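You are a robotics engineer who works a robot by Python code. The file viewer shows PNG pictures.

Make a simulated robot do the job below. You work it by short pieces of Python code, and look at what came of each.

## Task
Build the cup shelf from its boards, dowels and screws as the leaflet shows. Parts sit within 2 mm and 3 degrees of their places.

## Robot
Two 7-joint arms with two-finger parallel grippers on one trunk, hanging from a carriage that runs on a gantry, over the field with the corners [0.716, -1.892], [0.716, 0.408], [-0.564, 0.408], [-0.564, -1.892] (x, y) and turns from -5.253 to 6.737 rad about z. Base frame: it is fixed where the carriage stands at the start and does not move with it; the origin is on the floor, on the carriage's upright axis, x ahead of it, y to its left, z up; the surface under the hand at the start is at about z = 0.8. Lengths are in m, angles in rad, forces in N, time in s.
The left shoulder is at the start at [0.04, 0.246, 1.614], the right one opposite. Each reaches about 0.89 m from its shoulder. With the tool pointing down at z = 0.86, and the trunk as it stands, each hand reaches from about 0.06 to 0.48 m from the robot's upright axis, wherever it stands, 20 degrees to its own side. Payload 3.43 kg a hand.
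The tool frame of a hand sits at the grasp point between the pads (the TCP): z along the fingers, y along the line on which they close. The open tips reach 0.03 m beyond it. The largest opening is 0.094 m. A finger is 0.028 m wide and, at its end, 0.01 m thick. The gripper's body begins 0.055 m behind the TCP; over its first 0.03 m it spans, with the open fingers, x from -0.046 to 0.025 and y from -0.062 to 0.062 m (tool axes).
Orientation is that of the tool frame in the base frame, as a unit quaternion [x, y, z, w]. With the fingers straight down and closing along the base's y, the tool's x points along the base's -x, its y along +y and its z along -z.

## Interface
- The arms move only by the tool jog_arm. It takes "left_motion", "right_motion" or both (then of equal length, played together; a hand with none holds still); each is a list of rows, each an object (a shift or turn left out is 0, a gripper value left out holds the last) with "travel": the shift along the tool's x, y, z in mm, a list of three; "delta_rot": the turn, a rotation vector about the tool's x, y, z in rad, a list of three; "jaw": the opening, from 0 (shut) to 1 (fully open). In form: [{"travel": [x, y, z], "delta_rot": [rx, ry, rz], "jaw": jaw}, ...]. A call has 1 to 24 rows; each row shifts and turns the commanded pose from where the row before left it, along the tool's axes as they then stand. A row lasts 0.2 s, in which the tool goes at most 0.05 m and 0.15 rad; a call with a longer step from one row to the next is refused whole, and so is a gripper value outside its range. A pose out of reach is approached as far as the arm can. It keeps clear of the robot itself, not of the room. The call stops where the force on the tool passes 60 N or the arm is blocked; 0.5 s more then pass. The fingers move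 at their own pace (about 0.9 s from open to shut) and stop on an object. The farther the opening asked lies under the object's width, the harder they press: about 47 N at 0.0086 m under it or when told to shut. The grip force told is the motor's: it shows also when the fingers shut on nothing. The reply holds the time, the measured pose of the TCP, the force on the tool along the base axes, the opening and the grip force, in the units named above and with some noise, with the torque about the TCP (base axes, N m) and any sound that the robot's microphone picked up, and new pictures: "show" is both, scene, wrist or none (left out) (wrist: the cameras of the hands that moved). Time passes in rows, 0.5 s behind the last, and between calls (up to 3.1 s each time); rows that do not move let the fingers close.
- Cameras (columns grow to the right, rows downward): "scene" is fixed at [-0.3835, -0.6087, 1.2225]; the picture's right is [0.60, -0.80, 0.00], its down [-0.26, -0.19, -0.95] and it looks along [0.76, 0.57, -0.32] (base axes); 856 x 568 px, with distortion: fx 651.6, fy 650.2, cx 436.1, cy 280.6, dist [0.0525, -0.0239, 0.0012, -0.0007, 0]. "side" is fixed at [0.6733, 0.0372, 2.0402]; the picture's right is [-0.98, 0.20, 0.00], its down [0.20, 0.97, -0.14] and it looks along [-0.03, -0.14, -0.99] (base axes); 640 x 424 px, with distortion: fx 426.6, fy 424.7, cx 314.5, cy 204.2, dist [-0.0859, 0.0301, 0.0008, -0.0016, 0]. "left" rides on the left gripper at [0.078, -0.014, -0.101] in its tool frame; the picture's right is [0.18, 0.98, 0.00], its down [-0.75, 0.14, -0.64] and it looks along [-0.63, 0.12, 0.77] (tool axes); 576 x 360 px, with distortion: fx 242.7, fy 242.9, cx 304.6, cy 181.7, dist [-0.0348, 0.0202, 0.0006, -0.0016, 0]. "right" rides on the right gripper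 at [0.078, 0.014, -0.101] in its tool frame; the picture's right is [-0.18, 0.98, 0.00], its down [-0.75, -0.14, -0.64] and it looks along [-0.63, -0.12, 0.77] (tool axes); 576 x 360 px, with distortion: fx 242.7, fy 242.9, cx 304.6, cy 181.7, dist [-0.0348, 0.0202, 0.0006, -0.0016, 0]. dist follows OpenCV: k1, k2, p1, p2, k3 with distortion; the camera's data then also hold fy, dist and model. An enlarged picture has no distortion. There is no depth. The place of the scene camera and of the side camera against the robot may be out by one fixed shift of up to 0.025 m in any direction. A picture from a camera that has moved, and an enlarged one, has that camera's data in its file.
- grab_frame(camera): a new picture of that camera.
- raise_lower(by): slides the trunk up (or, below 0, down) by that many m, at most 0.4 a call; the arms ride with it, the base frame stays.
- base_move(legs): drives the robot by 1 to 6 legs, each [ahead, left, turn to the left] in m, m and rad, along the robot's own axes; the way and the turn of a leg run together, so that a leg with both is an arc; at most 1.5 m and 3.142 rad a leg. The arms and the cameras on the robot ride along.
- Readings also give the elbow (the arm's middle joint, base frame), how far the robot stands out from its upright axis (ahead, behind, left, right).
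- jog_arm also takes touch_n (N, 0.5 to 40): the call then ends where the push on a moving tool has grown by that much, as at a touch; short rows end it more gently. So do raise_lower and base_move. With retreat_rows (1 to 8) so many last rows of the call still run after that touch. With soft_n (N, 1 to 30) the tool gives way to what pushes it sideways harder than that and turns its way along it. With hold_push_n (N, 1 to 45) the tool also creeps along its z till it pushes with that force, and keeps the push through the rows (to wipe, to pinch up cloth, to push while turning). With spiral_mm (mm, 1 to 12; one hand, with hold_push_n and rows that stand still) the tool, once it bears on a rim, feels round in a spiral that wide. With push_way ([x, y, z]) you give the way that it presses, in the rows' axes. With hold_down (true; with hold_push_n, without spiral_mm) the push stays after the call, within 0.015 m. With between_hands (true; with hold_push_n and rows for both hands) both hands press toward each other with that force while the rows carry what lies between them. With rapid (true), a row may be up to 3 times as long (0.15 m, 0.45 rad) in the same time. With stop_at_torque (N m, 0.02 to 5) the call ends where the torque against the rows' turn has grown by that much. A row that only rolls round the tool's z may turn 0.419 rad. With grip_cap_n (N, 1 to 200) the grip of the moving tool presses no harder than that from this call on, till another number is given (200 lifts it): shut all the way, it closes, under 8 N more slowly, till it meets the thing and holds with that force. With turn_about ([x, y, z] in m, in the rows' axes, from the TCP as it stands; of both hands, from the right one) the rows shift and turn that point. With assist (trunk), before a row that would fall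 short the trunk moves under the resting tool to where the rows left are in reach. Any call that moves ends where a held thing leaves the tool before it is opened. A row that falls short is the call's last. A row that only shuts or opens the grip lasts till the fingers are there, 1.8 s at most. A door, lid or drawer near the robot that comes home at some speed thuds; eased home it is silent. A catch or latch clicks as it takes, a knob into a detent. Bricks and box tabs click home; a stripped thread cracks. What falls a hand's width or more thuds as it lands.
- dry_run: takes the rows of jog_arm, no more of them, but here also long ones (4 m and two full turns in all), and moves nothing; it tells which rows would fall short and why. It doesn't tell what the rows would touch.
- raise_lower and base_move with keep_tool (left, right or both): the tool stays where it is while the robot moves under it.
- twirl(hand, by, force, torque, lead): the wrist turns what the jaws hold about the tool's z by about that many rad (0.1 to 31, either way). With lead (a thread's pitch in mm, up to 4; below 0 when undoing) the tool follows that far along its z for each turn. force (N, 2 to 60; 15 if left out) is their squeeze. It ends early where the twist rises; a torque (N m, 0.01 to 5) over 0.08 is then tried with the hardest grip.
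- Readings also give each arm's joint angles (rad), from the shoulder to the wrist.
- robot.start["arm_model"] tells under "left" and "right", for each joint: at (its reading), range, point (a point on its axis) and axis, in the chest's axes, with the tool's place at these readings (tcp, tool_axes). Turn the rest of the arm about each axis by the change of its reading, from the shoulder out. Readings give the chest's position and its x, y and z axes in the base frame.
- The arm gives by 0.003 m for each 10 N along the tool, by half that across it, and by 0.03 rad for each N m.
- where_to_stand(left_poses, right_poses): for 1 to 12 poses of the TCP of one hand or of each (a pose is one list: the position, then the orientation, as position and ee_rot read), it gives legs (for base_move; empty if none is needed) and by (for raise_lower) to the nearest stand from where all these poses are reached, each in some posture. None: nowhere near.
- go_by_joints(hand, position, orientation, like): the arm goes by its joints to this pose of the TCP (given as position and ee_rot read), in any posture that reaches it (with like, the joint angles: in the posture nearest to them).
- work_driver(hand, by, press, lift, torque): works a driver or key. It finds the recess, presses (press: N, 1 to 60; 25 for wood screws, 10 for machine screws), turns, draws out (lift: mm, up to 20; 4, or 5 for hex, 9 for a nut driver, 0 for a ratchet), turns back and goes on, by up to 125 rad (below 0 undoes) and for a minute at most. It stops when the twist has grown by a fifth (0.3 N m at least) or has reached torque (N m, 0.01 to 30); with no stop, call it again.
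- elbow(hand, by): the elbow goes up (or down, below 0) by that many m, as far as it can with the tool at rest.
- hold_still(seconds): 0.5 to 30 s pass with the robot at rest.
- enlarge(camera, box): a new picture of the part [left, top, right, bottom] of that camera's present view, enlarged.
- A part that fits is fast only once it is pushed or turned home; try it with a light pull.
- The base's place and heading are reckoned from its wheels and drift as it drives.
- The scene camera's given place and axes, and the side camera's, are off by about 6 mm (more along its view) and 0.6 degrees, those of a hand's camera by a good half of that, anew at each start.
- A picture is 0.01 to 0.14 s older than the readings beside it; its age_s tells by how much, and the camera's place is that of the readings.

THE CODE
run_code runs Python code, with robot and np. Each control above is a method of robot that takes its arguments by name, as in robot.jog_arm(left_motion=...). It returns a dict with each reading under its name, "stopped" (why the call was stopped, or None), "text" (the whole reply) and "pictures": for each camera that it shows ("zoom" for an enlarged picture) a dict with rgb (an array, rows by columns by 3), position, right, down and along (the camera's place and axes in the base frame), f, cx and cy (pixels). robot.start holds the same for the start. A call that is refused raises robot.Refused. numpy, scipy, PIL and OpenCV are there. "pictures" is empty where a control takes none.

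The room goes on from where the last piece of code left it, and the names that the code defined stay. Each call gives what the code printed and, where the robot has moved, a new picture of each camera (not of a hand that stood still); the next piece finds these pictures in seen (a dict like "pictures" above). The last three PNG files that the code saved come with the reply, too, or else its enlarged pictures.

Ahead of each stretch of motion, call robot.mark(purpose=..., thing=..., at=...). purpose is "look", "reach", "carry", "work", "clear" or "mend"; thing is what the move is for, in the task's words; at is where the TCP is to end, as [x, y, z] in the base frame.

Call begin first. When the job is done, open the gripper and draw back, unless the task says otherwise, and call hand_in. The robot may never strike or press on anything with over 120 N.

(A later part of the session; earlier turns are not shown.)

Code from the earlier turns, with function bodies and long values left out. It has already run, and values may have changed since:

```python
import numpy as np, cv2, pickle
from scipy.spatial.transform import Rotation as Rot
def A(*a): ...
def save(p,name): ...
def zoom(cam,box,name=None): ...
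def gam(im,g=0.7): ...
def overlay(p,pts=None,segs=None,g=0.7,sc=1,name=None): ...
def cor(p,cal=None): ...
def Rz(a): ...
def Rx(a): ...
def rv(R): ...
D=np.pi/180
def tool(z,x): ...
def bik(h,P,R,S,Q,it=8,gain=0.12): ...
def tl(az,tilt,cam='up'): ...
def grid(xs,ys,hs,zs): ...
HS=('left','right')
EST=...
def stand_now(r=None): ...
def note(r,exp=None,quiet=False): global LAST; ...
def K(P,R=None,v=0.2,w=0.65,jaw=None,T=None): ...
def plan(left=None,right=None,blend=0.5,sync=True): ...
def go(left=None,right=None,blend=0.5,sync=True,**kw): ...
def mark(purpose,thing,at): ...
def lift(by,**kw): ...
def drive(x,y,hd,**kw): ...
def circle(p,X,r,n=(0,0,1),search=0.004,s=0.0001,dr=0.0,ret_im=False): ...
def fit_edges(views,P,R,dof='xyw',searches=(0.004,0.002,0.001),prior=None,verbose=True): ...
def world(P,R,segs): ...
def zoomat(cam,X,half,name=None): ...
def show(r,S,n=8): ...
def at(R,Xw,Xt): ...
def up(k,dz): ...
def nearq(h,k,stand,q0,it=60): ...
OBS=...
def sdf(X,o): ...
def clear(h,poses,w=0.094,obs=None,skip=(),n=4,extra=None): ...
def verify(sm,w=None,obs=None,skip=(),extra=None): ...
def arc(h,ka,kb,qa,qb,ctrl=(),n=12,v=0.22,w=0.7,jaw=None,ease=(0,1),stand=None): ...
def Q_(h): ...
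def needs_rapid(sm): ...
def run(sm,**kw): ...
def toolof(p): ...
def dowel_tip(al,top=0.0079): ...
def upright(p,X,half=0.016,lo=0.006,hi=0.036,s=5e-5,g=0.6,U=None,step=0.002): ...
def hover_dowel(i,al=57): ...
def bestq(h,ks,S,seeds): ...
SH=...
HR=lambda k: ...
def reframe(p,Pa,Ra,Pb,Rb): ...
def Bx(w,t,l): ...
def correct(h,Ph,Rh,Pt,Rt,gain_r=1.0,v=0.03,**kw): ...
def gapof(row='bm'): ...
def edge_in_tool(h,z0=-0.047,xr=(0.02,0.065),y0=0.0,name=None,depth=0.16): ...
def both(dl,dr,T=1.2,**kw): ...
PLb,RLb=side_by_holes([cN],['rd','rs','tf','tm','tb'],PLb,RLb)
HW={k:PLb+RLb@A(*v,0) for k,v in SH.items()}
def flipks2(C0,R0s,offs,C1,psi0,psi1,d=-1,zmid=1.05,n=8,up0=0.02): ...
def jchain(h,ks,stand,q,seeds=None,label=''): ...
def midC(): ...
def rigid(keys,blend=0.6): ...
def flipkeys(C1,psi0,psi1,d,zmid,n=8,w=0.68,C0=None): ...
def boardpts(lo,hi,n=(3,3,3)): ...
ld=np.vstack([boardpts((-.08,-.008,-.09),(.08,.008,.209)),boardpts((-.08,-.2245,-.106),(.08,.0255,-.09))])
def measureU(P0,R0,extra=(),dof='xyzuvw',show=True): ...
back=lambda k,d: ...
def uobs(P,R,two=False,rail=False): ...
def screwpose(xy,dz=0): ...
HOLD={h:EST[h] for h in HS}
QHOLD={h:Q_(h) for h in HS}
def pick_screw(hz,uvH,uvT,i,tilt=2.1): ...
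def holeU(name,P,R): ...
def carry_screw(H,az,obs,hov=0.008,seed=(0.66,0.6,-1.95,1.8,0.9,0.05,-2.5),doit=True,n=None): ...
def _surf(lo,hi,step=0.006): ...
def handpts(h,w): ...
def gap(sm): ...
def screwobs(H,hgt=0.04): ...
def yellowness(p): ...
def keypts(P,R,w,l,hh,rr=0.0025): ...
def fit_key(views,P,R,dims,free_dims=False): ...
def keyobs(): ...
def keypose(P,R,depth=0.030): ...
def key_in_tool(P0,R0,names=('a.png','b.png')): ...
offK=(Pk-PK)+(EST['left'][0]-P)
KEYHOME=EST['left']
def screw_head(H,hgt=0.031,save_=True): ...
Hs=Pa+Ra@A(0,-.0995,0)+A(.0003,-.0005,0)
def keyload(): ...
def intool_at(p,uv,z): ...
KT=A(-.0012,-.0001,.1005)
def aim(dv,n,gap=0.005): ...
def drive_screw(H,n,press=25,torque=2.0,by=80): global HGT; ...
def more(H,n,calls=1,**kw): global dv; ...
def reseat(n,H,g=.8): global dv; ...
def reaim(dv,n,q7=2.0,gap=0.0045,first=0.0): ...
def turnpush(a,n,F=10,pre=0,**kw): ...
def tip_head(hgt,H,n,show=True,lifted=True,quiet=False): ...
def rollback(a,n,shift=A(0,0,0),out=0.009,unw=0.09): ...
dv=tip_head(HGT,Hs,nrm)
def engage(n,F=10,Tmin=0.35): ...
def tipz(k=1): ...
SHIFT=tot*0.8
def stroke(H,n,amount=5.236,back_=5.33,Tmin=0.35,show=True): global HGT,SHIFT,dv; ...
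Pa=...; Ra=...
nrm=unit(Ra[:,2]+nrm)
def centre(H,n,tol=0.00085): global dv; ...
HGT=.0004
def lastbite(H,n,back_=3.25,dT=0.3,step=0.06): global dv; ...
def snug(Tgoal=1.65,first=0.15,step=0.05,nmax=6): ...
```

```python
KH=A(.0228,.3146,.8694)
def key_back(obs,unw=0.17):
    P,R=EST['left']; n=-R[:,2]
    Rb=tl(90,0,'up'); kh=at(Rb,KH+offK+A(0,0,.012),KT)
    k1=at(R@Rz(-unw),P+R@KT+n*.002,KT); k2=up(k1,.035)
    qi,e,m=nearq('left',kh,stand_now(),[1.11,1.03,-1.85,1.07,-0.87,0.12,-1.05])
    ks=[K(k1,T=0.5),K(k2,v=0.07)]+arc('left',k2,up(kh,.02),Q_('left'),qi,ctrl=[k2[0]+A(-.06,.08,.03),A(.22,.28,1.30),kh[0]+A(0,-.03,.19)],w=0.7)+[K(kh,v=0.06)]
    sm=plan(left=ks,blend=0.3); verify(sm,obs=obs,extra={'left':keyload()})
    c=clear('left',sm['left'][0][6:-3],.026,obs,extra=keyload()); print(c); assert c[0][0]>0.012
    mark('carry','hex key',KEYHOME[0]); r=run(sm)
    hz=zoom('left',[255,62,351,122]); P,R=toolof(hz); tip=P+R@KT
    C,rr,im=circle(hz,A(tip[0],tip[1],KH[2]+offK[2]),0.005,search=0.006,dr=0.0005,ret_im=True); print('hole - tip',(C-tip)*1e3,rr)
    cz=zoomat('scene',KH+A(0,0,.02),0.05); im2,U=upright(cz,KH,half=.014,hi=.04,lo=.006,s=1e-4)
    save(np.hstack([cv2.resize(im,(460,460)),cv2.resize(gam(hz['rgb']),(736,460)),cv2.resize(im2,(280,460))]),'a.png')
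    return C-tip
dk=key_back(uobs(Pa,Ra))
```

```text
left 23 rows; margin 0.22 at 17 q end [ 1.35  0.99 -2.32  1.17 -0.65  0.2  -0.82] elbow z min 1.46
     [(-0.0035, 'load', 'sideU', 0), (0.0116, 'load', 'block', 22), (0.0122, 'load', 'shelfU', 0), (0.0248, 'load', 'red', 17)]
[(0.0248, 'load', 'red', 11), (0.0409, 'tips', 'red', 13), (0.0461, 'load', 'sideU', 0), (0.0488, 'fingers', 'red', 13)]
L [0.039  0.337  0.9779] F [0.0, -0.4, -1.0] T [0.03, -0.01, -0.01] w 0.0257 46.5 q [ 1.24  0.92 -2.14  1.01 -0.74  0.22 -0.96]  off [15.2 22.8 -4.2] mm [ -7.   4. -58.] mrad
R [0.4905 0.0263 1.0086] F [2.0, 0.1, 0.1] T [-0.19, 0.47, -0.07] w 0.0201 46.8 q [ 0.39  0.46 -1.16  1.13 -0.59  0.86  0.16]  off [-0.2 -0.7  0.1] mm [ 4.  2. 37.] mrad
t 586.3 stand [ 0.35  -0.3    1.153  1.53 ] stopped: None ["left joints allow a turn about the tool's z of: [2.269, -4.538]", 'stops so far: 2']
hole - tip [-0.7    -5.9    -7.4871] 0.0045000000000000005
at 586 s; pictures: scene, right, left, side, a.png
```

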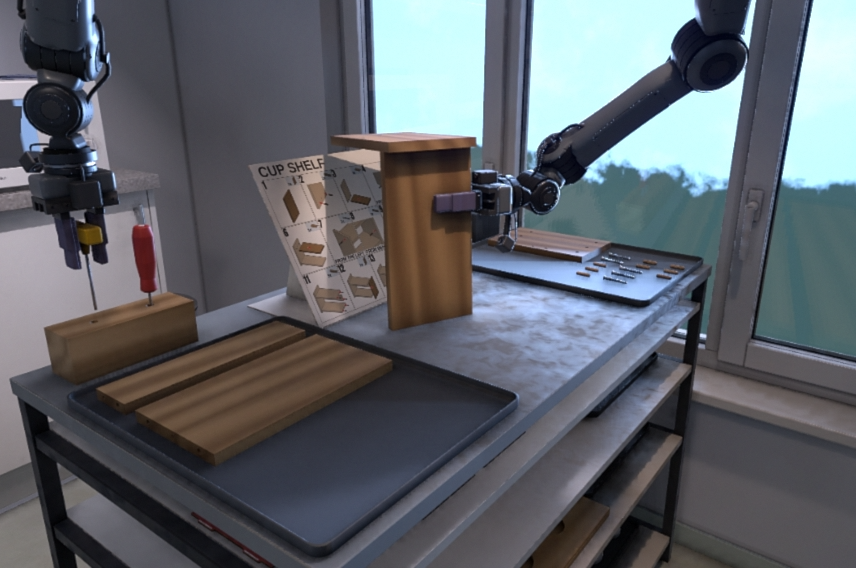

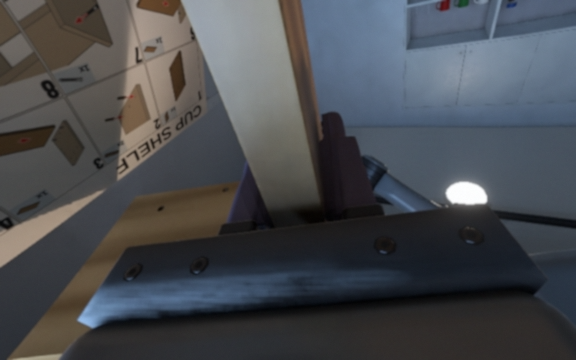

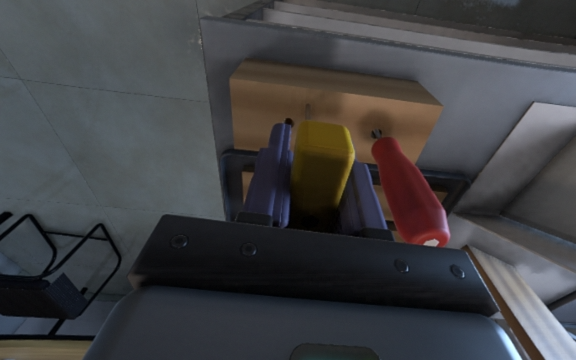

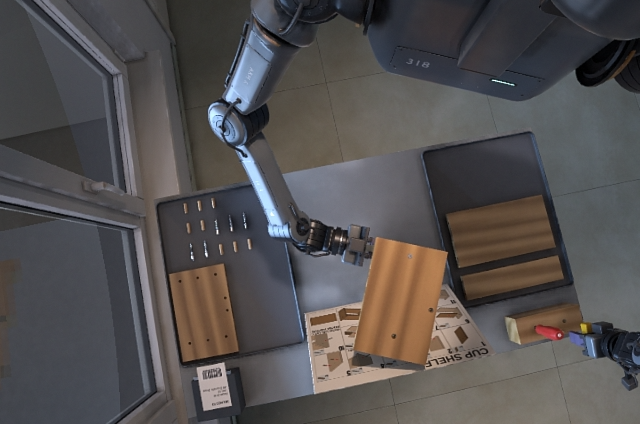

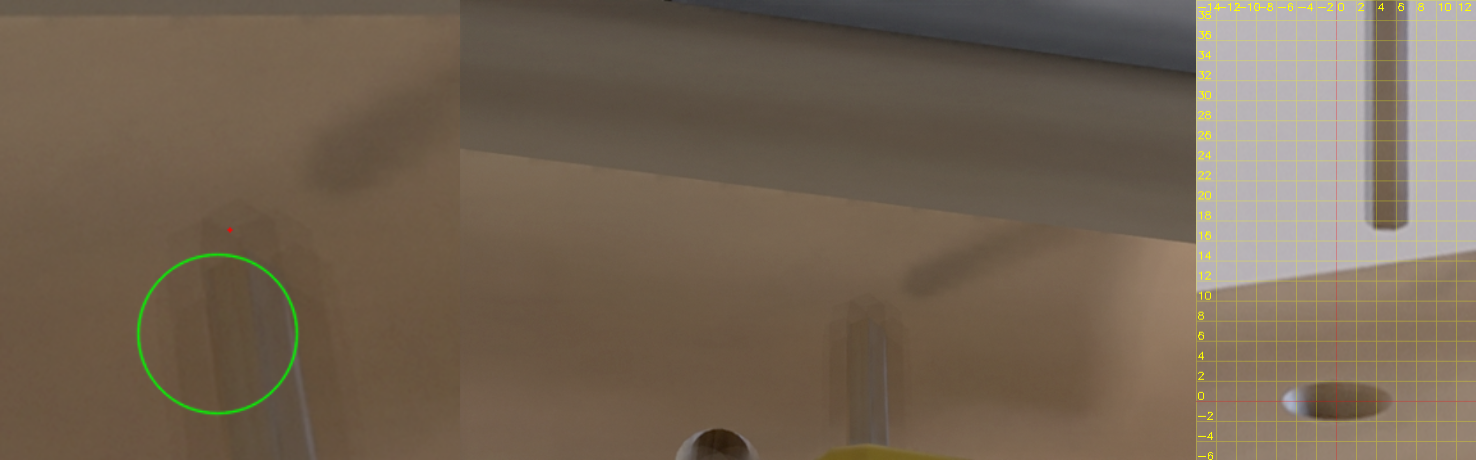

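```python
def key_hover_check():
    hz=zoom('left',[255,62,351,122]); P,R=toolof(hz); tip=P+R@KT
    C,rr,im=circle(hz,A(tip[0],tip[1],KH[2]+offK[2]),0.0052,search=0.006,dr=0.0003,ret_im=True); print('hole - tip',(C-tip)*1e3,rr)
    cz=zoomat('scene',KH+A(0,0,.02),0.05); im2,U=upright(cz,KH,half=.014,hi=.04,lo=.006,s=1e-4)
    save(np.hstack([cv2.resize(im,(460,460)),cv2.resize(gam(hz['rgb']),(736,460)),cv2.resize(im2,(280,460))]),'a.png')
    return C-tip
kh=at(tl(90,0,'up'),KH+offK+A(0,0,.010),KT)
r=go(left=[K(kh,v=0.05,w=0.2)],blend=0.2,check=False)
dk=key_hover_check()
```

```text
L [0.0237 0.3144 0.9796] F [-0.5, 0.2, 0.0] T [-0.03, 0.01, -0.03] w 0.0257 46.6 q [ 1.24  1.02 -2.13  1.13 -0.73  0.16 -0.92]  off [-0.2  0.3 -1.1] mm [ 1. -4. -7.] mrad
R [0.4925 0.0259 1.0088] F [2.2, -0.9, 1.5] T [-0.1, 0.57, -0.13] w 0.0201 47.4 q [ 0.39  0.46 -1.16  1.13 -0.59  0.86  0.16]  off [ 2.  -0.4  0.2] mm [3. 1. 0.] mrad
t 587.5 stand [ 0.35  -0.3    1.153  1.53 ] stopped: None ["left joints allow a turn about the tool's z of: [2.269, -4.363]", 'stops so far: 2']
hole - tip [-1.2    -0.8    -9.6135] 0.0051
at 587 s; pictures: scene, left, side, a.png
```

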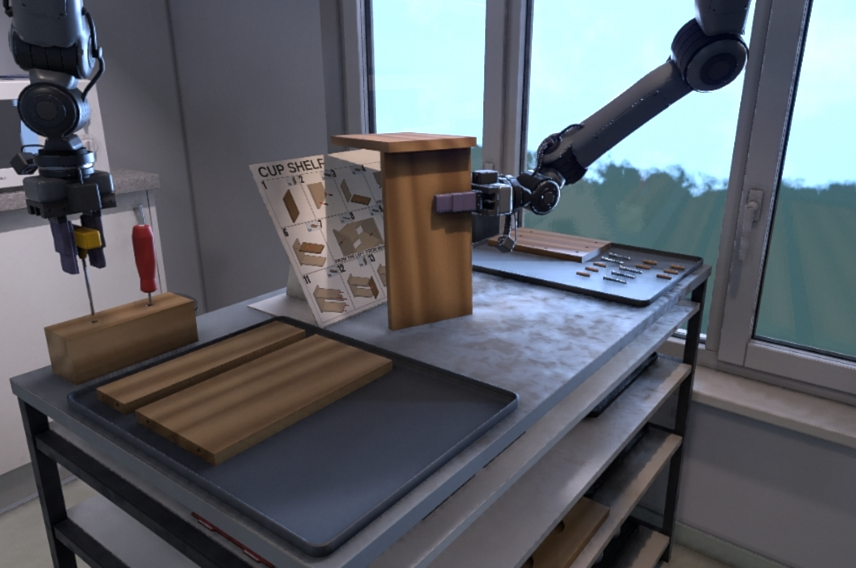

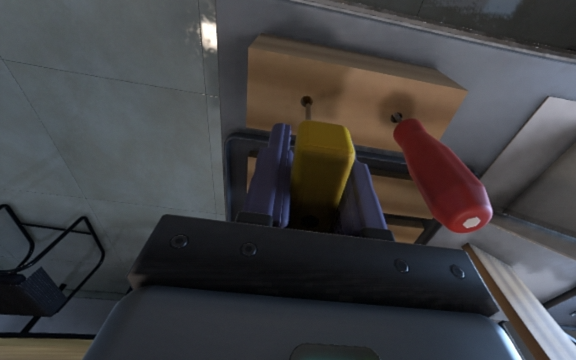

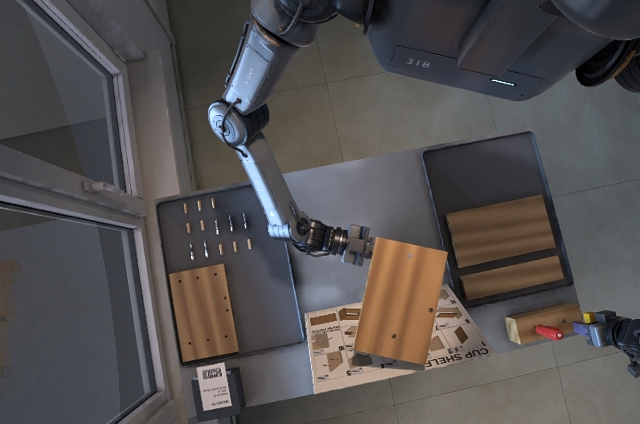

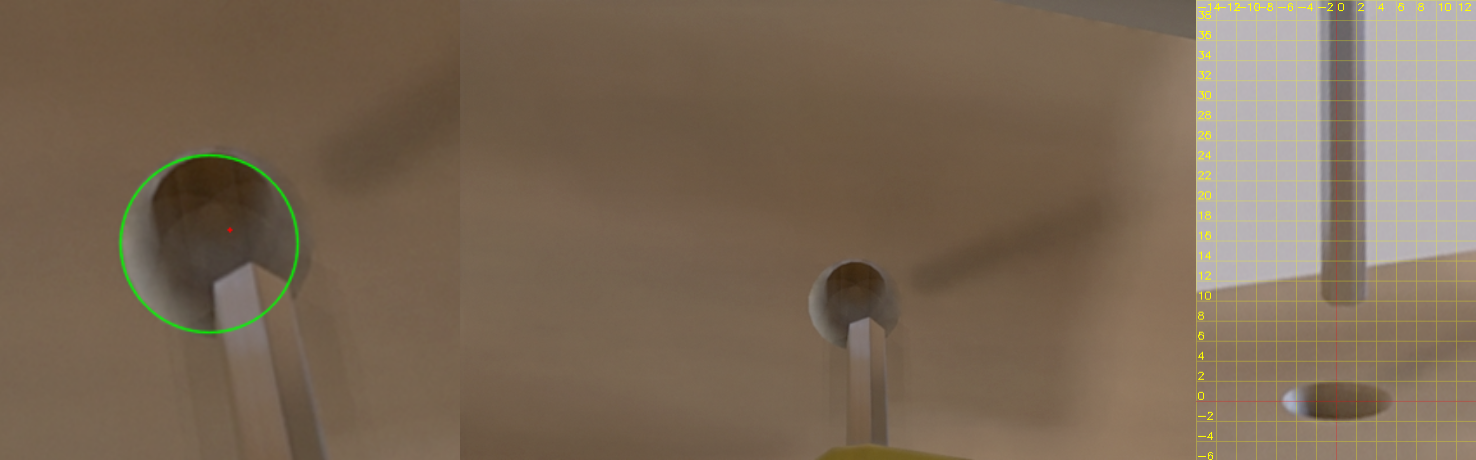

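```python
def key_down(dk):
    P,R=EST['left']; P1=P+A(dk[0]*.7,dk[1]*.7,0); zb=KEYHOME[0][2]+.001
    r=go(left=[K(P1-A(0,0,.006),R,v=0.02),K(A(P1[0],P1[1],zb),R,v=0.025)],blend=0.2,touch_n=7,check=False)
    assert EST['left'][0][2]<zb+.005
key_down(dk)
Pa,Ra=measureU(Pa,Ra)
def holdpose(h,P,R,row=-.0995,dz=-.105,depth=0.047,camdown=True):
    """the grip on a shelf's edge while the side is on top; P,R: the side's outer face"""
    s=-1 if h=='left' else 1
    return (P+R@A(s*(.08-depth),row,dz),tool(-s*R[:,0],(-1 if camdown else 1)*R[:,2]))
kR=holdpose('right',Pa,Ra); print('right now vs ideal',(EST['right'][0]-kR[0])*1e3,np.degrees(rv(EST['right'][1]@kR[1].T)))
kL=holdpose('left',Pa,Ra); print(kL[0],HOLD['left'][0])
```

```text
L [0.0231 0.3138 0.9058] F [0.7, -0.7, -1.1] T [0.05, 0.0, -0.02] w 0.0256 46.9 q [ 1.03  0.83 -2.11  0.83 -0.59  0.27 -0.91]  off [ 0.4  0.  -0.1] mm [-1. -4. -4.] mrad
R [0.4925 0.0258 1.0088] F [2.0, 0.2, 1.2] T [-0.22, 0.4, -0.05] w 0.0201 46.3 q [ 0.39  0.46 -1.16  1.13 -0.59  0.87  0.16]  off [ 0.  -0.1  0.1] mm [-1.  2. -2.] mrad
t 591.2 stand [ 0.35  -0.3    1.153  1.53 ] stopped: None ["left joints allow a turn about the tool's z of: [2.269, -6.283]", 'stops so far: 2']
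fit [0.5028 0.1362 1.1081] rpy [ -3.09  -0.03 -23.72] n 394 inl 0.89 med px 0.29
foot [0.4562 0.0296 0.7994]
right now vs ideal [ 1.6814 -0.8791  0.1968] [0.7124 0.689  0.3144]
[0.4304 0.0533 1.0086] [0.4264 0.0514 1.0092]
at 591 s; pictures: scene, left, side, b.png
```

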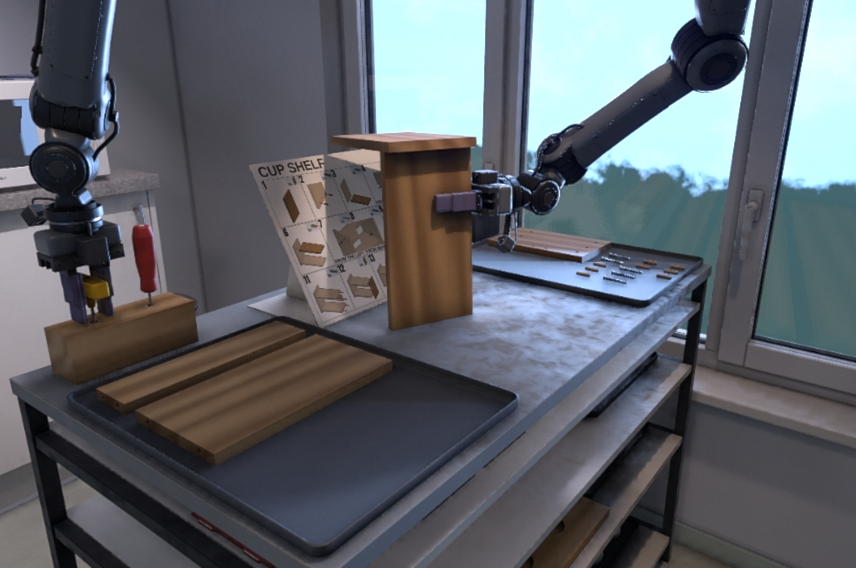

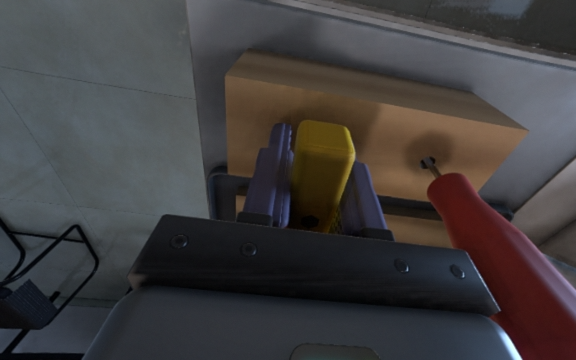

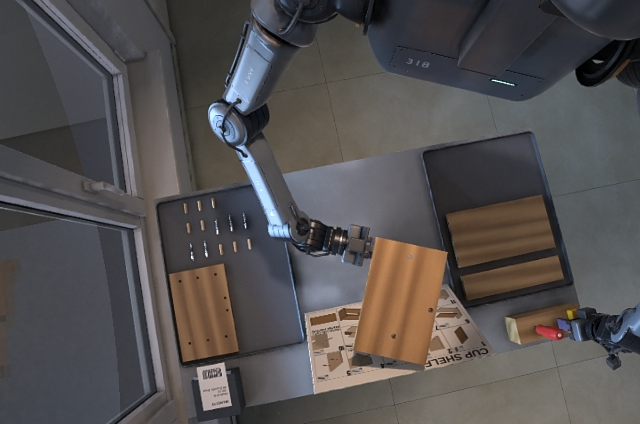

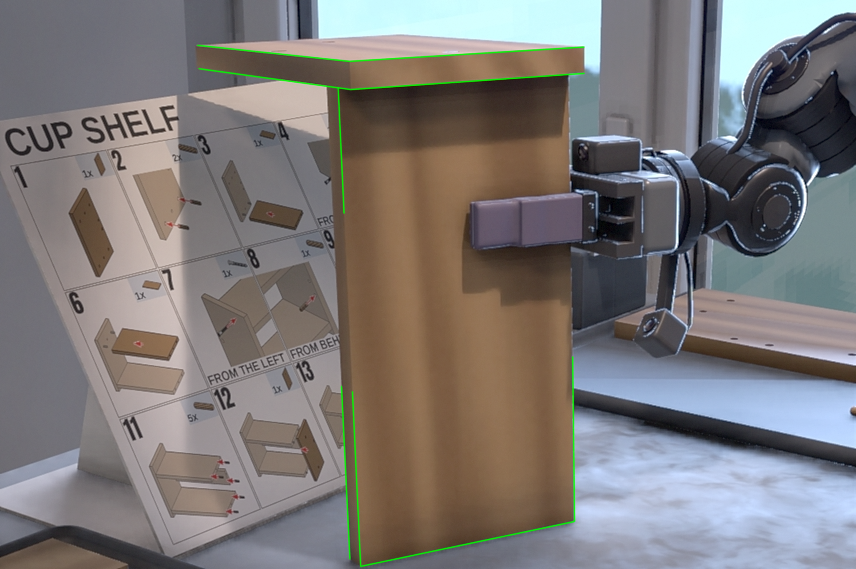

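```python
def key_release_to(kL,qgoal,obs,extra_ctrl=None):
    k0=EST['left']; k1=up(k0,.085); kb=back(kL,.095)
    ks=[K(None,None,T=0.5,jaw=0.42),K(k1,v=0.14)]+arc('left',k1,kb,A(1.2,1.0,-2.1,1.1,-.73,.16,-.92),qgoal,ctrl=extra_ctrl or [k1[0]+A(0,-.08,.07),kb[0]+A(-.14,.04,0.0)],w=0.72)+[K(back(kL,.02),v=0.12),K(kL,v=0.05)]
    sm=plan(left=ks); verify(sm,w={'left':.04},obs=obs); c=clear('left',sm['left'][0][7:-5],.04,{**obs,**keyobs()}); print(c,gap(sm)); assert c[0][0]>0.008
    return sm
kL=(kL[0]+Ra@A(-.001,0,0),kL[1])
sm=key_release_to(kL,QHOLD['left'],uobs(Pa,Ra))
mark('reach','bottom shelf (back edge)',kL[0]); r=run(sm)
Pe,im=edge_in_tool('left',z0=-.045,name='a.png')
```

```text
left 27 rows; margin 0.41 at 1 q end [ 0.43  0.63 -1.28  1.19 -0.43  0.98  0.29] elbow z min 1.27
     [(0.0057, 'tips', 'block', 0), (0.009, 'body', 'shelfU', 26), (0.012, 'fingers', 'shelfU', 23), (0.012, 'tips', 'shelfU', 23)]
[(0.012, 'tips', 'shelfU', 14), (0.0187, 'fingers', 'shelfU', 14), (0.0231, 'tips', 'red', 1), (0.0246, 'cam', 'red', 7)] (0.009, 26)
L [0.43   0.0537 1.0081] F [-0.9, -0.5, -0.2] T [0.0, -0.01, 0.01] w 0.0397 0.0 q [ 0.43  0.63 -1.29  1.2  -0.41  0.97  0.31]  off [ 1.1  0.1 -1.1] mm [4. 3. 2.] mrad
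R [0.4926 0.0259 1.0088] F [1.7, 0.5, 1.0] T [-0.16, 0.65, -0.12] w 0.0201 46.8 q [ 0.39  0.46 -1.15  1.14 -0.59  0.86  0.17]  off [ 0.   0.1 -0. ] mm [ 1.  1. -1.] mrad
t 598.0 stand [ 0.352 -0.298  1.153  1.528] stopped: None ["left joints allow a turn about the tool's z of: [4.538, -3.491]", 'stops so far: 2']
left edge in tool mm [  0.      -2.7123 -46.0623]
at 598 s; pictures: scene, left, side, a.png
```

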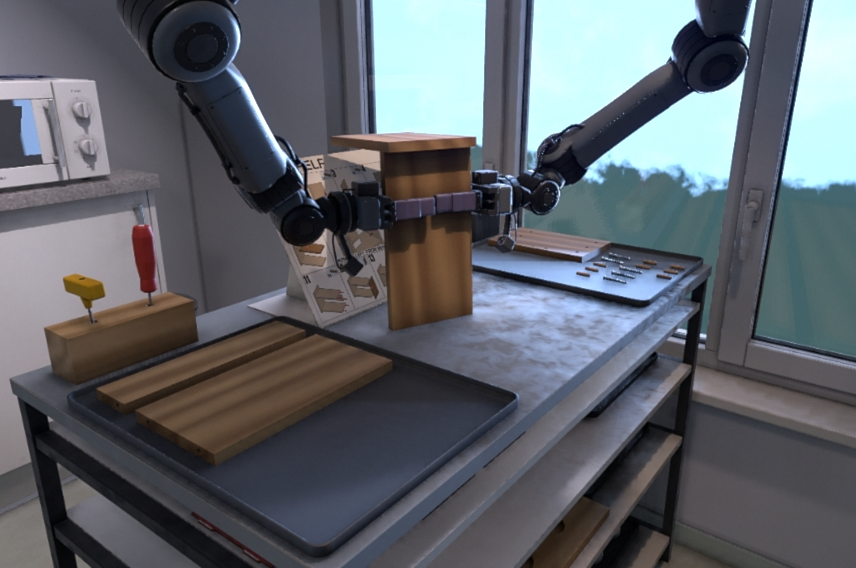

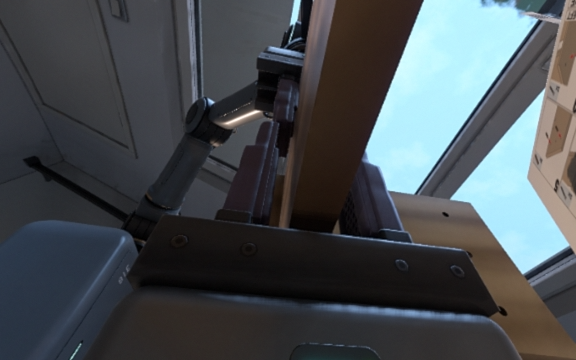

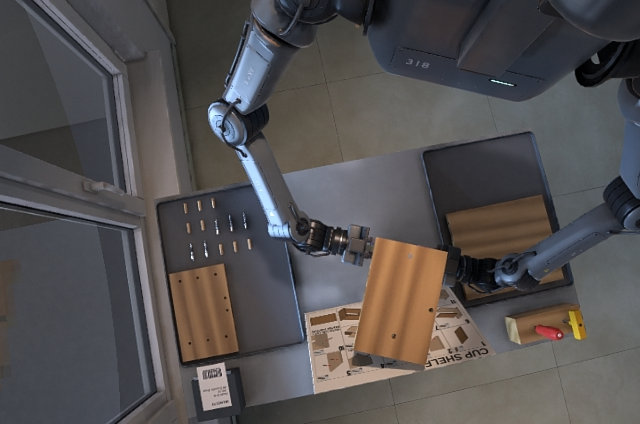

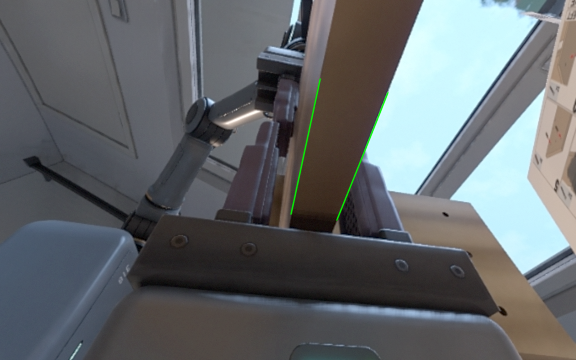

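```python
r=note(robot.jog_arm(left_motion=[{'travel':[0,-2.2,0.5],'jaw':0.0},{},{},{},{}]))
TIP,DD=dowel_tip(57,0.007)
S=grid([.22,.28,.34,.40],[-.54,-.48,-.42],[50,58,66],[1.40,1.46])
def mq(h,k,S,seed,it=25,gain=0.04):
    Q,e,mm,W_=bik(h,k[0],k[1],S,np.tile(np.array(seed,float),(len(S),1)),it=it,gain=gain)
    mm=np.minimum(mm,Q[:,3]-0.4); mm=np.minimum(mm,Q[:,1]+0.1); return np.where(e>0.002,-e,mm),Q
psi=-22*D
for c in ((.47,.03),(.46,-.02),(.52,.02)):
    B=A(*c,.815); Hf=B+Rz(psi)@A(.052,-.178,0); Hb=B+Rz(psi)@A(-.052,-.178,0)
    r_=[mq('right',up(hover_dowel(i),-.02),S,[.74,.89,-1.79,1.13,.35,.3,-1.92])[0] for i in (2,3)]
    r_+=[mq('right',at(tl(100,33,'under'),H,TIP),S,[.56,.49,-1.35,1.65,-.44,-.71,1.0])[0] for H in (Hf,Hb)]
    r_+=[mq('left',(H+A(0,0,.05),tl(0,0,'up')),S,[.8,.5,-1.5,1.4,-.6,-.3,-1.5])[0] for H in (Hf,Hb)]
    print(c); show(r_,S,5)
```

```text
L [0.4311 0.052  1.0071] F [1.2, 1.9, 0.2] T [-0.05, -0.01, 0.0] w 0.0202 47.0 q [ 0.42  0.64 -1.28  1.22 -0.41  0.97  0.31] 
R [0.4924 0.0254 1.0088] F [1.5, -0.6, 1.0] T [-0.17, 0.4, -0.01] w 0.0201 46.7 q [ 0.38  0.46 -1.15  1.14 -0.59  0.86  0.17] 
t 599.1 stand [ 0.352 -0.298  1.153  1.528] stopped: None ["left joints allow a turn about the tool's z of: [4.538, -3.316]", 'stops so far: 2']
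(0.47, 0.03)
(0.34,-0.42,  66,1.46) [0.62 0.43 0.62 0.34 0.29 0.38]
(0.34,-0.42,  58,1.46) [0.57 0.37 0.55 0.27 0.31 0.43]
(0.34,-0.48,  66,1.46) [0.56 0.36 0.53 0.25 0.33 0.41]
(0.28,-0.54,  66,1.40) [0.55 0.31 0.61 0.34 0.22 0.27]
(0.34,-0.48,  58,1.40) [0.8  0.65 0.5  0.22 0.21 0.29]
(0.46, -0.02)
(0.34,-0.48,  66,1.46) [0.56 0.36 0.58 0.3  0.3  0.4 ]
(0.34,-0.42,  58,1.46) [0.57 0.37 0.61 0.32 0.28 0.43]
(0.34,-0.42,  66,1.46) [0.62 0.43 0.65 0.36 0.26 0.37]
(0.34,-0.48,  58,1.46) [0.47 0.24 0.51 0.23 0.32 0.45]
(0.34,-0.42,  50,1.46) [0.47 0.22 0.56 0.28 0.3  0.5 ]
(0.52, 0.02)
(0.40,-0.42,  66,1.46) [0.81 0.68 0.6  0.32 0.29 0.39]
(0.34,-0.42,  58,1.46) [0.57 0.37 0.67 0.4  0.29 0.36]
(0.40,-0.42,  58,1.46) [0.77 0.64 0.55 0.27 0.31 0.44]
(0.40,-0.48,  66,1.46) [0.76 0.63 0.52 0.24 0.33 0.41]
(0.34,-0.48,  58,1.46) [0.47 0.24 0.55 0.3  0.32 0.39]
at 599 s; pictures: scene, left, side
```

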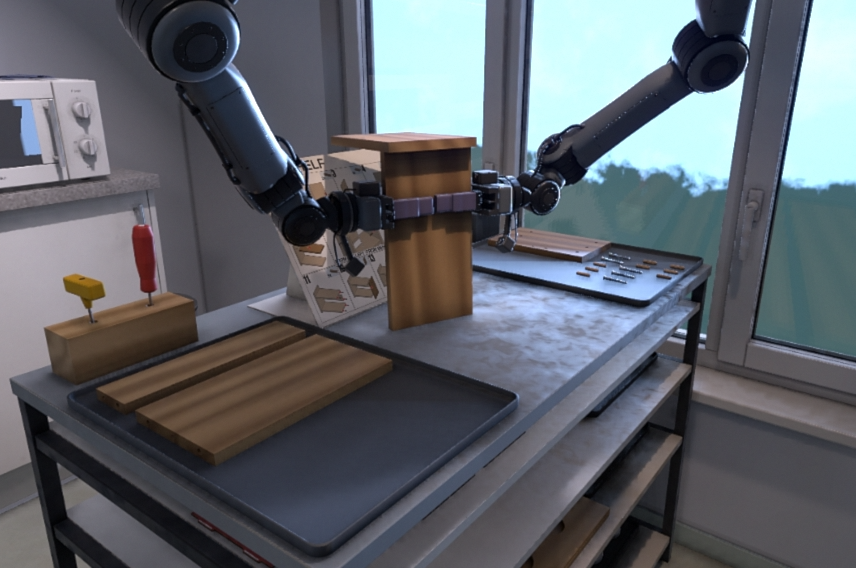

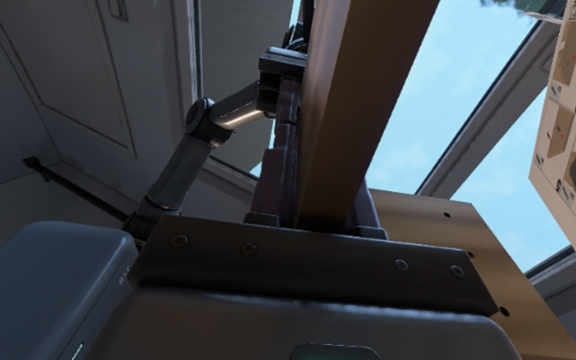

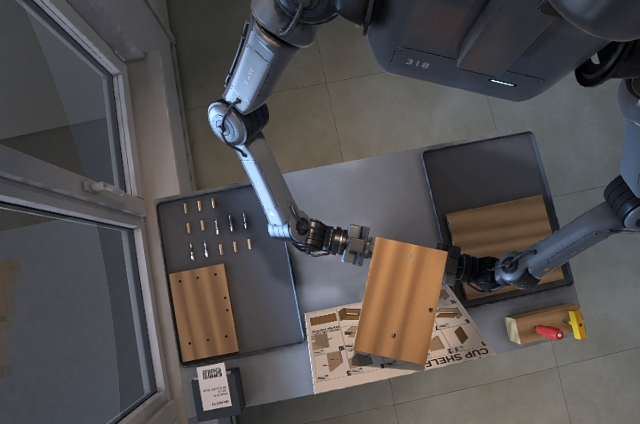

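```python
B1=A(.49,0.0,.9047); mark('carry','left side with bottom shelf',B1)
C=midC(); psi=-22*D; T=Rz(psi)@Ra.T
sm,ps_=rigid([K(C+A(0,0,.012),np.eye(3),v=0.05),K(C+A(0,0,.032),T,v=0.05,w=0.12)],blend=0.3)
r=run(sm,check=False,quiet=True)
r=drive(.36,-.44,66)
def loadcheck(ps_,ld,R0=np.eye(3)):
    X=np.array([ld@(R@R0).T+P for P,R in ps_]).reshape(-1,3); print({k:round(float(sdf(X,o).min()),3) for k,o in OBS.items() if sdf(X,o).min()<0.1})
sm,ps_=rigid(flipkeys(A(B1[0],B1[1],1.005),psi,psi,+1,1.06,w=0.72),blend=0.4)
verify(sm); loadcheck(ps_,ld,Rz(psi)@Rx(np.pi)); print(len(ps_),needs_rapid(sm))
r=run(sm)
```

```text
leg [-0.126 -0.065 -0.001]
L [ 0.4369 -0.0922  1.0383] F [0.4, 0.1, -7.9] T [0.02, -0.1, 0.17] w 0.0202 46.8 q [ 0.38  0.72 -1.22  1.38 -0.37  0.88  0.31] 
R [ 0.4991 -0.1153  1.0385] F [-0.4, -0.2, -0.9] T [-0.39, 0.48, -0.18] w 0.0201 46.7 q [ 0.39  0.52 -1.13  1.28 -0.6   0.8   0.17] 
t 602.4 stand [ 0.36  -0.44   1.152  1.527] stopped: None ['stops so far: 2']
left 24 rows; margin 0.35 at 23 q end [ 0.67  0.44 -1.77  0.75  0.59  1.19 -2.  ] elbow z min 1.27
     [(0.0975, 'wrist', 'leaflet', 23), (0.1138, 'cam', 'tray1', 0), (0.1243, 'wrist', 'tray1', 23), (0.1259, 'wrist', 'shelf2', 23)]
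right 24 rows; margin 0.3 at 23 q end [ 0.71  0.24 -1.79  0.7   0.4   1.09 -2.13] elbow z min 1.25
     [(0.127, 'cam', 'table', 0), (0.1345, 'wrist', 'rimW', 23), (0.1455, 'wrist', 'table', 23), (0.1589, 'body', 'table', 23)]
{'table': 0.03, 'tray1': 0.088, 'leaflet': 0.089}
24 False
L [0.459  0.0133 1.0069] F [-3.0, -4.1, -0.6] T [0.22, -0.51, -0.04] w 0.0202 46.9 q [ 0.67  0.44 -1.76  0.74  0.57  1.21 -2.02]  off [-0.6  0.   1.8] mm [ 14. -14.  -3.] mrad
R [ 0.5202 -0.0125  1.0058] F [2.6, 3.8, -9.9] T [0.11, 0.06, -0.25] w 0.0201 46.7 q [ 0.72  0.23 -1.79  0.7   0.39  1.08 -2.15]  off [-0.2  0.8  0.9] mm [ 11. -12.  -3.] mrad
t 607.9 stand [ 0.36  -0.441  1.152  1.527] stopped: None ["left joints allow a turn about the tool's z of: [1.396, -6.283]", "right joints allow a turn about the tool's z of: [6.283, -1.222]", 'stops so far: 2']
at 608 s; pictures: scene, right, left, side
```

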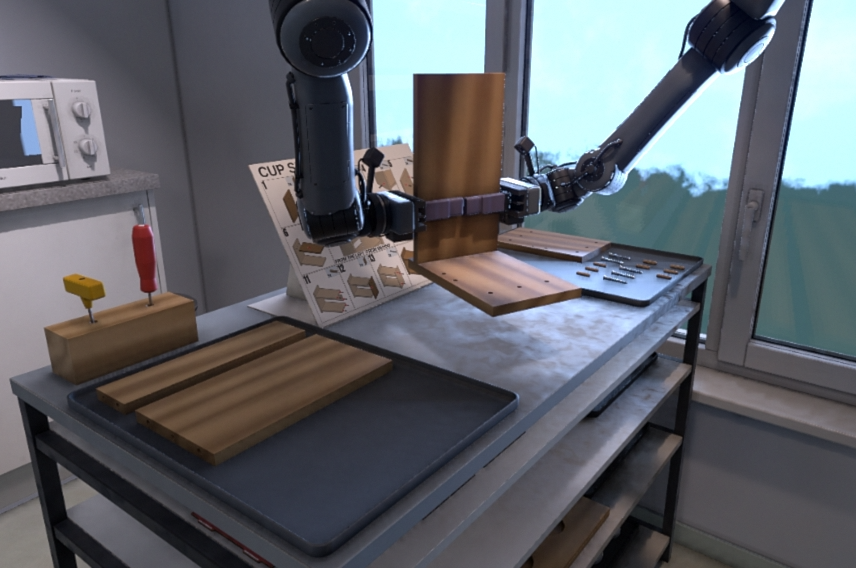

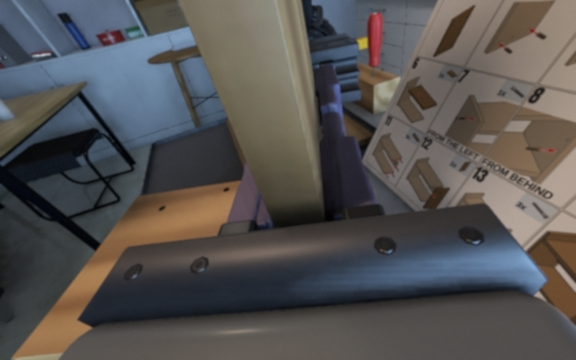

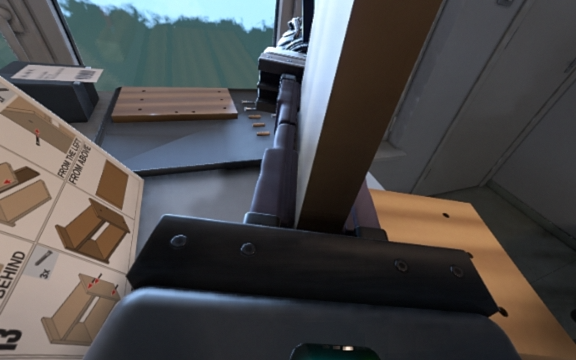

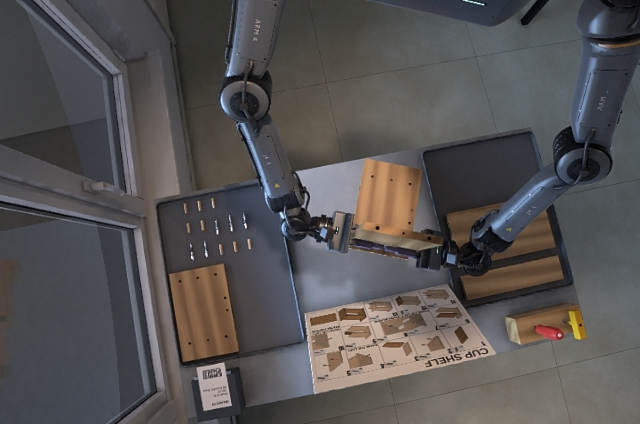

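```python
r=lift(-0.085)
# frame of the side's inner face: x' to the front, y' toward its bottom end
sideI=[(A(-.08,-.125,0),A(.08,-.125,0)),(A(-.08,-.125,-.016),A(.08,-.125,-.016)),(A(-.08,-.125,0),A(-.08,.05,0)),(A(.08,-.125,0),A(.08,.05,0))]
shelfI=[(A(-.08,.0915,.2985),A(.08,.0915,.2985)),(A(.08,.0915,.15),A(.08,.0915,.2985)),(A(-.08,.1075,.17),A(-.08,.1075,.2985))]
def measureI(P0,R0,dof='xyzuvw',extra=()):
    sz=zoomat('side',P0,0.2); cz=zoomat('scene',P0+R0@A(0,.03,.14),0.29)
    top=[(A(-.08,-.125,0),A(.08,-.125,0)),(A(-.08,-.125,0),A(-.08,.07,0)),(A(.08,-.125,0),A(.08,.07,0))]
    P,R=fit_edges([(sz,top),(cz,sideI+shelfI+list(extra))],P0,R0,dof=dof,searches=(0.006,0.003,0.0015))
    overlay(cor(cz),segs=world(P,R,sideI+shelfI+list(extra)),name='b.png'); return P,R
C=midC(); Pi,Ri=measureI(C+Rz(psi)@A(0,-.0995,-.089),Rz(psi)@Rx(.016))
T=Rz(Rot.from_matrix(Ri).as_euler('xyz')[2])@Ri.T; hgt=(C+T@(Pi-C))[2]-.8155; print(hgt)
sm,ps_=rigid([K(C-A(0,0,hgt-.004),T,v=0.02,w=0.05),K(C-A(0,0,hgt+.002),T,v=0.007)],blend=0.2)
r=run(sm,touch_n=9,check=False)
Pi,Ri=measureI(A(Pi[0],Pi[1],.8152),Rz(Rot.from_matrix(Ri).as_euler('xyz')[2]))
```

```text
L [0.459  0.0133 0.922 ] F [-2.3, -4.8, 0.1] T [0.29, -0.34, -0.13] w 0.0202 46.8 q [ 0.67  0.42 -1.76  0.72  0.61  1.22 -1.99]  off [-0.1  0.   0.2] mm [-1.  0. -4.] mrad
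R [ 0.5207 -0.0124  0.921 ] F [1.0, 6.3, -10.3] T [0.02, -0.12, -0.27] w 0.0201 46.8 q [ 0.72  0.23 -1.8   0.69  0.43  1.08 -2.12]  off [0.9 0.3 0.4] mm [ 1. -0. -4.] mrad
t 609.5 stand [ 0.36  -0.441  1.152  1.443] stopped: None ['stops so far: 2']
fit [ 0.4524 -0.0894  0.8284] rpy [  1.35  -0.25 -22.52] n 245 inl 0.89 med px 0.27
0.015184317313652884
L [0.4595 0.0134 0.9053] F [-1.3, -1.6, -3.0] T [-0.01, -0.62, 0.07] w 0.0202 47.4 q [ 0.64  0.36 -1.71  0.6   0.56  1.28 -2.  ]  off [1.  0.2 0.6] mm [ 2.  2. -2.] mrad
R [ 0.5203 -0.0118  0.9065] F [2.6, 2.1, -5.6] T [0.06, 0.3, -0.16] w 0.0201 46.7 q [ 0.67  0.15 -1.75  0.53  0.39  1.17 -2.13]  off [-0.3  0.6  2.8] mm [ 4. -1. -1.] mrad
t 612.0 stand [ 0.36  -0.441  1.152  1.443] stopped: stopped in row 9 (left hand): the force on the tool changed by as much as was asked; the commanded pose now lies on the row's line, as far along as the tool got ["left joints allow a turn about the tool's z of: [1.222, -6.109]", "right joints allow a turn about the tool's z of: [5.934, -1.047]", 'stops so far: 2', "stopped in row 9 (left hand): the force on the tool changed by as much as was asked; the commanded pose now lies on the row's line, as far along as the tool got"]
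fit [ 0.4515 -0.0904  0.815 ] rpy [  0.19  -0.1  -22.48] n 251 inl 0.9 med px 0.29
at 612 s; pictures: scene, right, left, side, b.png
```

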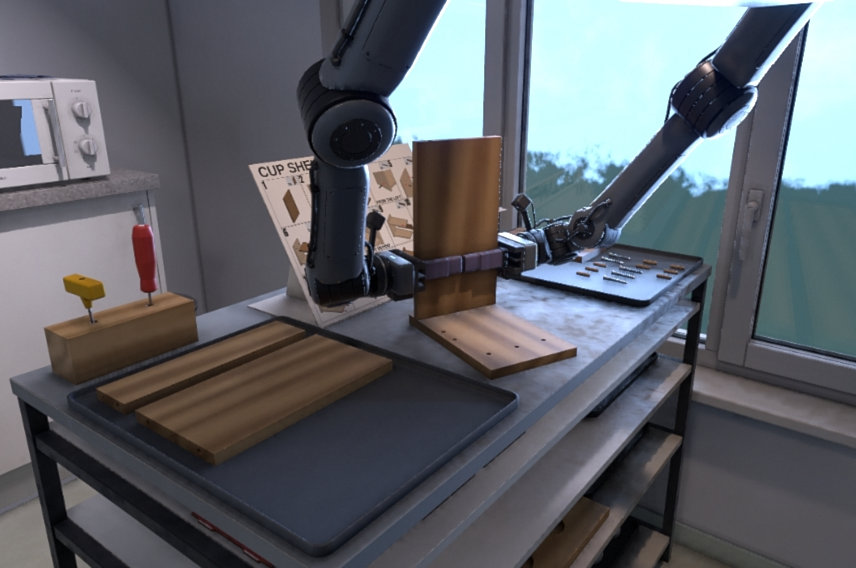

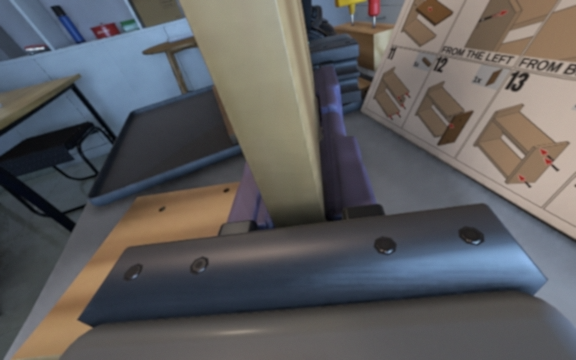

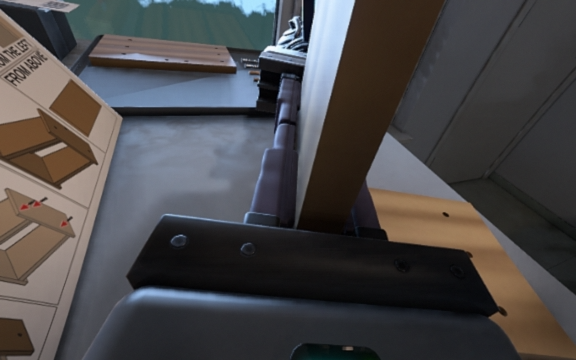

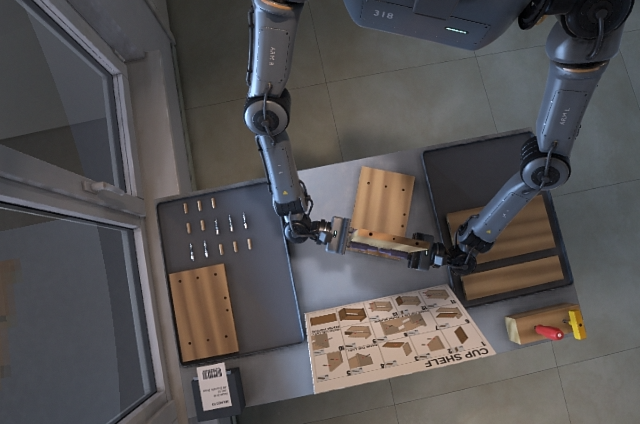

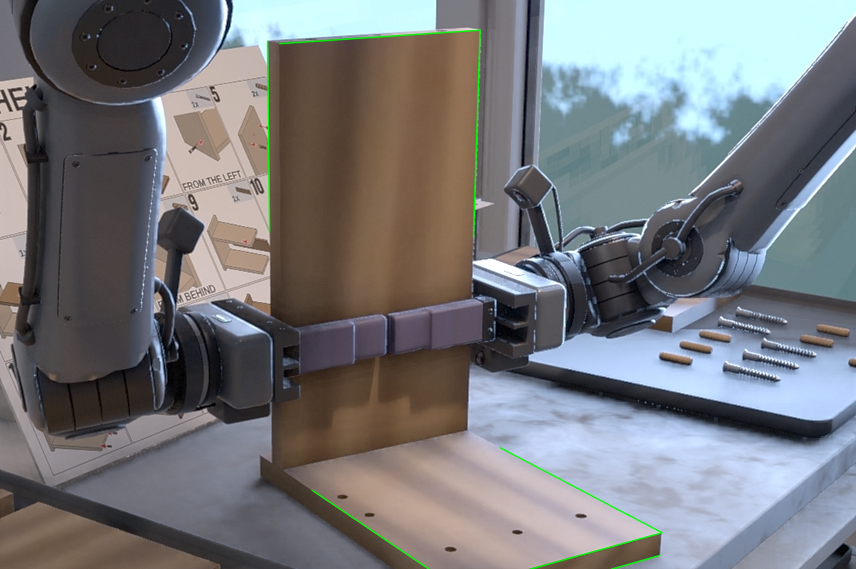

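```python
def iobs(P,R,two=False,rail=False):
    o={'sideL':(P+R@A(0,0,-.008),R,A(.08,.125,.008)),'shelfB':(P+R@A(0,.0995,.1493),R,A(.08,.008,.1493))}
    if two: o['shelfT']=(P+R@A(0,-.0785,.1493),R,A(.08,.008,.1493))
    if rail: o['railI']=(P+R@A(-.068,.0105,.1493),R,A(.008,.035,.1493))
    return o
def sethw(P,R):
    global PLb,RLb,HW
    PLb=A(P[0],P[1],.815); RLb=Rz(Rot.from_matrix(R).as_euler('xyz')[2]); HW={k:PLb+RLb@A(*SH[k],0) for k in SH}
sethw(Pi,Ri); print(HW['tf'],HW['tb'])
RV_L=tl(-22,0,'up'); WAIT=(A(.265,-.075,.95),RV_L)
offR=A(-.003,0,0)
kh=hover_dowel(2); qr,e,m=nearq('right',kh,stand_now(),[.74,.89,-1.79,1.13,.35,.3,-1.92]); print(qr,m)
ql,e,m=nearq('left',WAIT,stand_now(),[.8,.5,-1.5,1.4,-.6,-.3,-1.5]); print(ql,m)
kbl=up(back(EST['left'],.09),.005); kbr=up(back(EST['right'],.09),.005)
kl=[K(None,None,T=0.5,jaw=0.42),K(kbl,v=0.14)]+arc('left',kbl,WAIT,Q_('left'),ql,ctrl=[kbl[0]+A(-.06,-.02,.03)],jaw=0.0,w=0.7)
kr=[K(None,None,T=0.5,jaw=0.42),K(kbr,v=0.14)]+arc('right',kbr,up(kh,.02),Q_('right'),qr,ctrl=[kbr[0]+A(.1,-.05,.03),kh[0]+A(-.02,-.01,.08)],jaw=0.24,w=0.7)+[K(kh,v=0.08)]
sm=plan(left=kl,right=kr,sync=False); verify(sm,w={'left':.04,'right':.04},obs=iobs(PLb,RLb))
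for h in HS: print(clear(h,sm[h][0][7:],.04,iobs(PLb,RLb)))
```

```text
[ 0.4695 -0.1828  0.815 ] [ 0.3734 -0.1431  0.815 ]
[ 0.1204  1.0683 -1.1709  1.2822  0.3825  0.2632 -2.0668] 0.9351594973401047
[ 1.0647  0.9197 -1.795   2.0645 -1.1286 -0.5576 -2.0541] 0.3375004056929347
left 23 rows; margin 0.16 at 5 q end [ 1.48  0.76 -2.34  2.09 -0.83 -0.44 -1.92] elbow z min 1.18
     [(0.0073, 'body', 'shelfB', 0), (0.01, 'tips', 'shelfB', 6), (0.0114, 'fingers', 'shelfB', 0), (0.0242, 'wrist', 'tray1', 0)]
right 23 rows; margin 0.14 at 0 q end [ 0.45  1.08 -1.72  1.25  0.63  0.18 -1.85] elbow z min 1.17
     [(0.0082, 'body', 'shelfB', 0), (0.0114, 'fingers', 'shelfB', 3), (0.0114, 'tips', 'shelfB', 5), (0.0206, 'tips', 'rimS', 19)]
[(0.0186, 'tips', 'shelfB', 0), (0.0425, 'wrist', 'shelf2', 0), (0.0425, 'wrist', 'tray1', 0), (0.0469, 'wrist', 'rail', 0)]
[(0.0206, 'tips', 'rimS', 12), (0.0262, 'tips', 'table', 12), (0.027, 'fingers', 'rimS', 12), (0.0415, 'tips', 'shelfB', 0)]
at 612 s; pictures: none, as the robot has not moved
```

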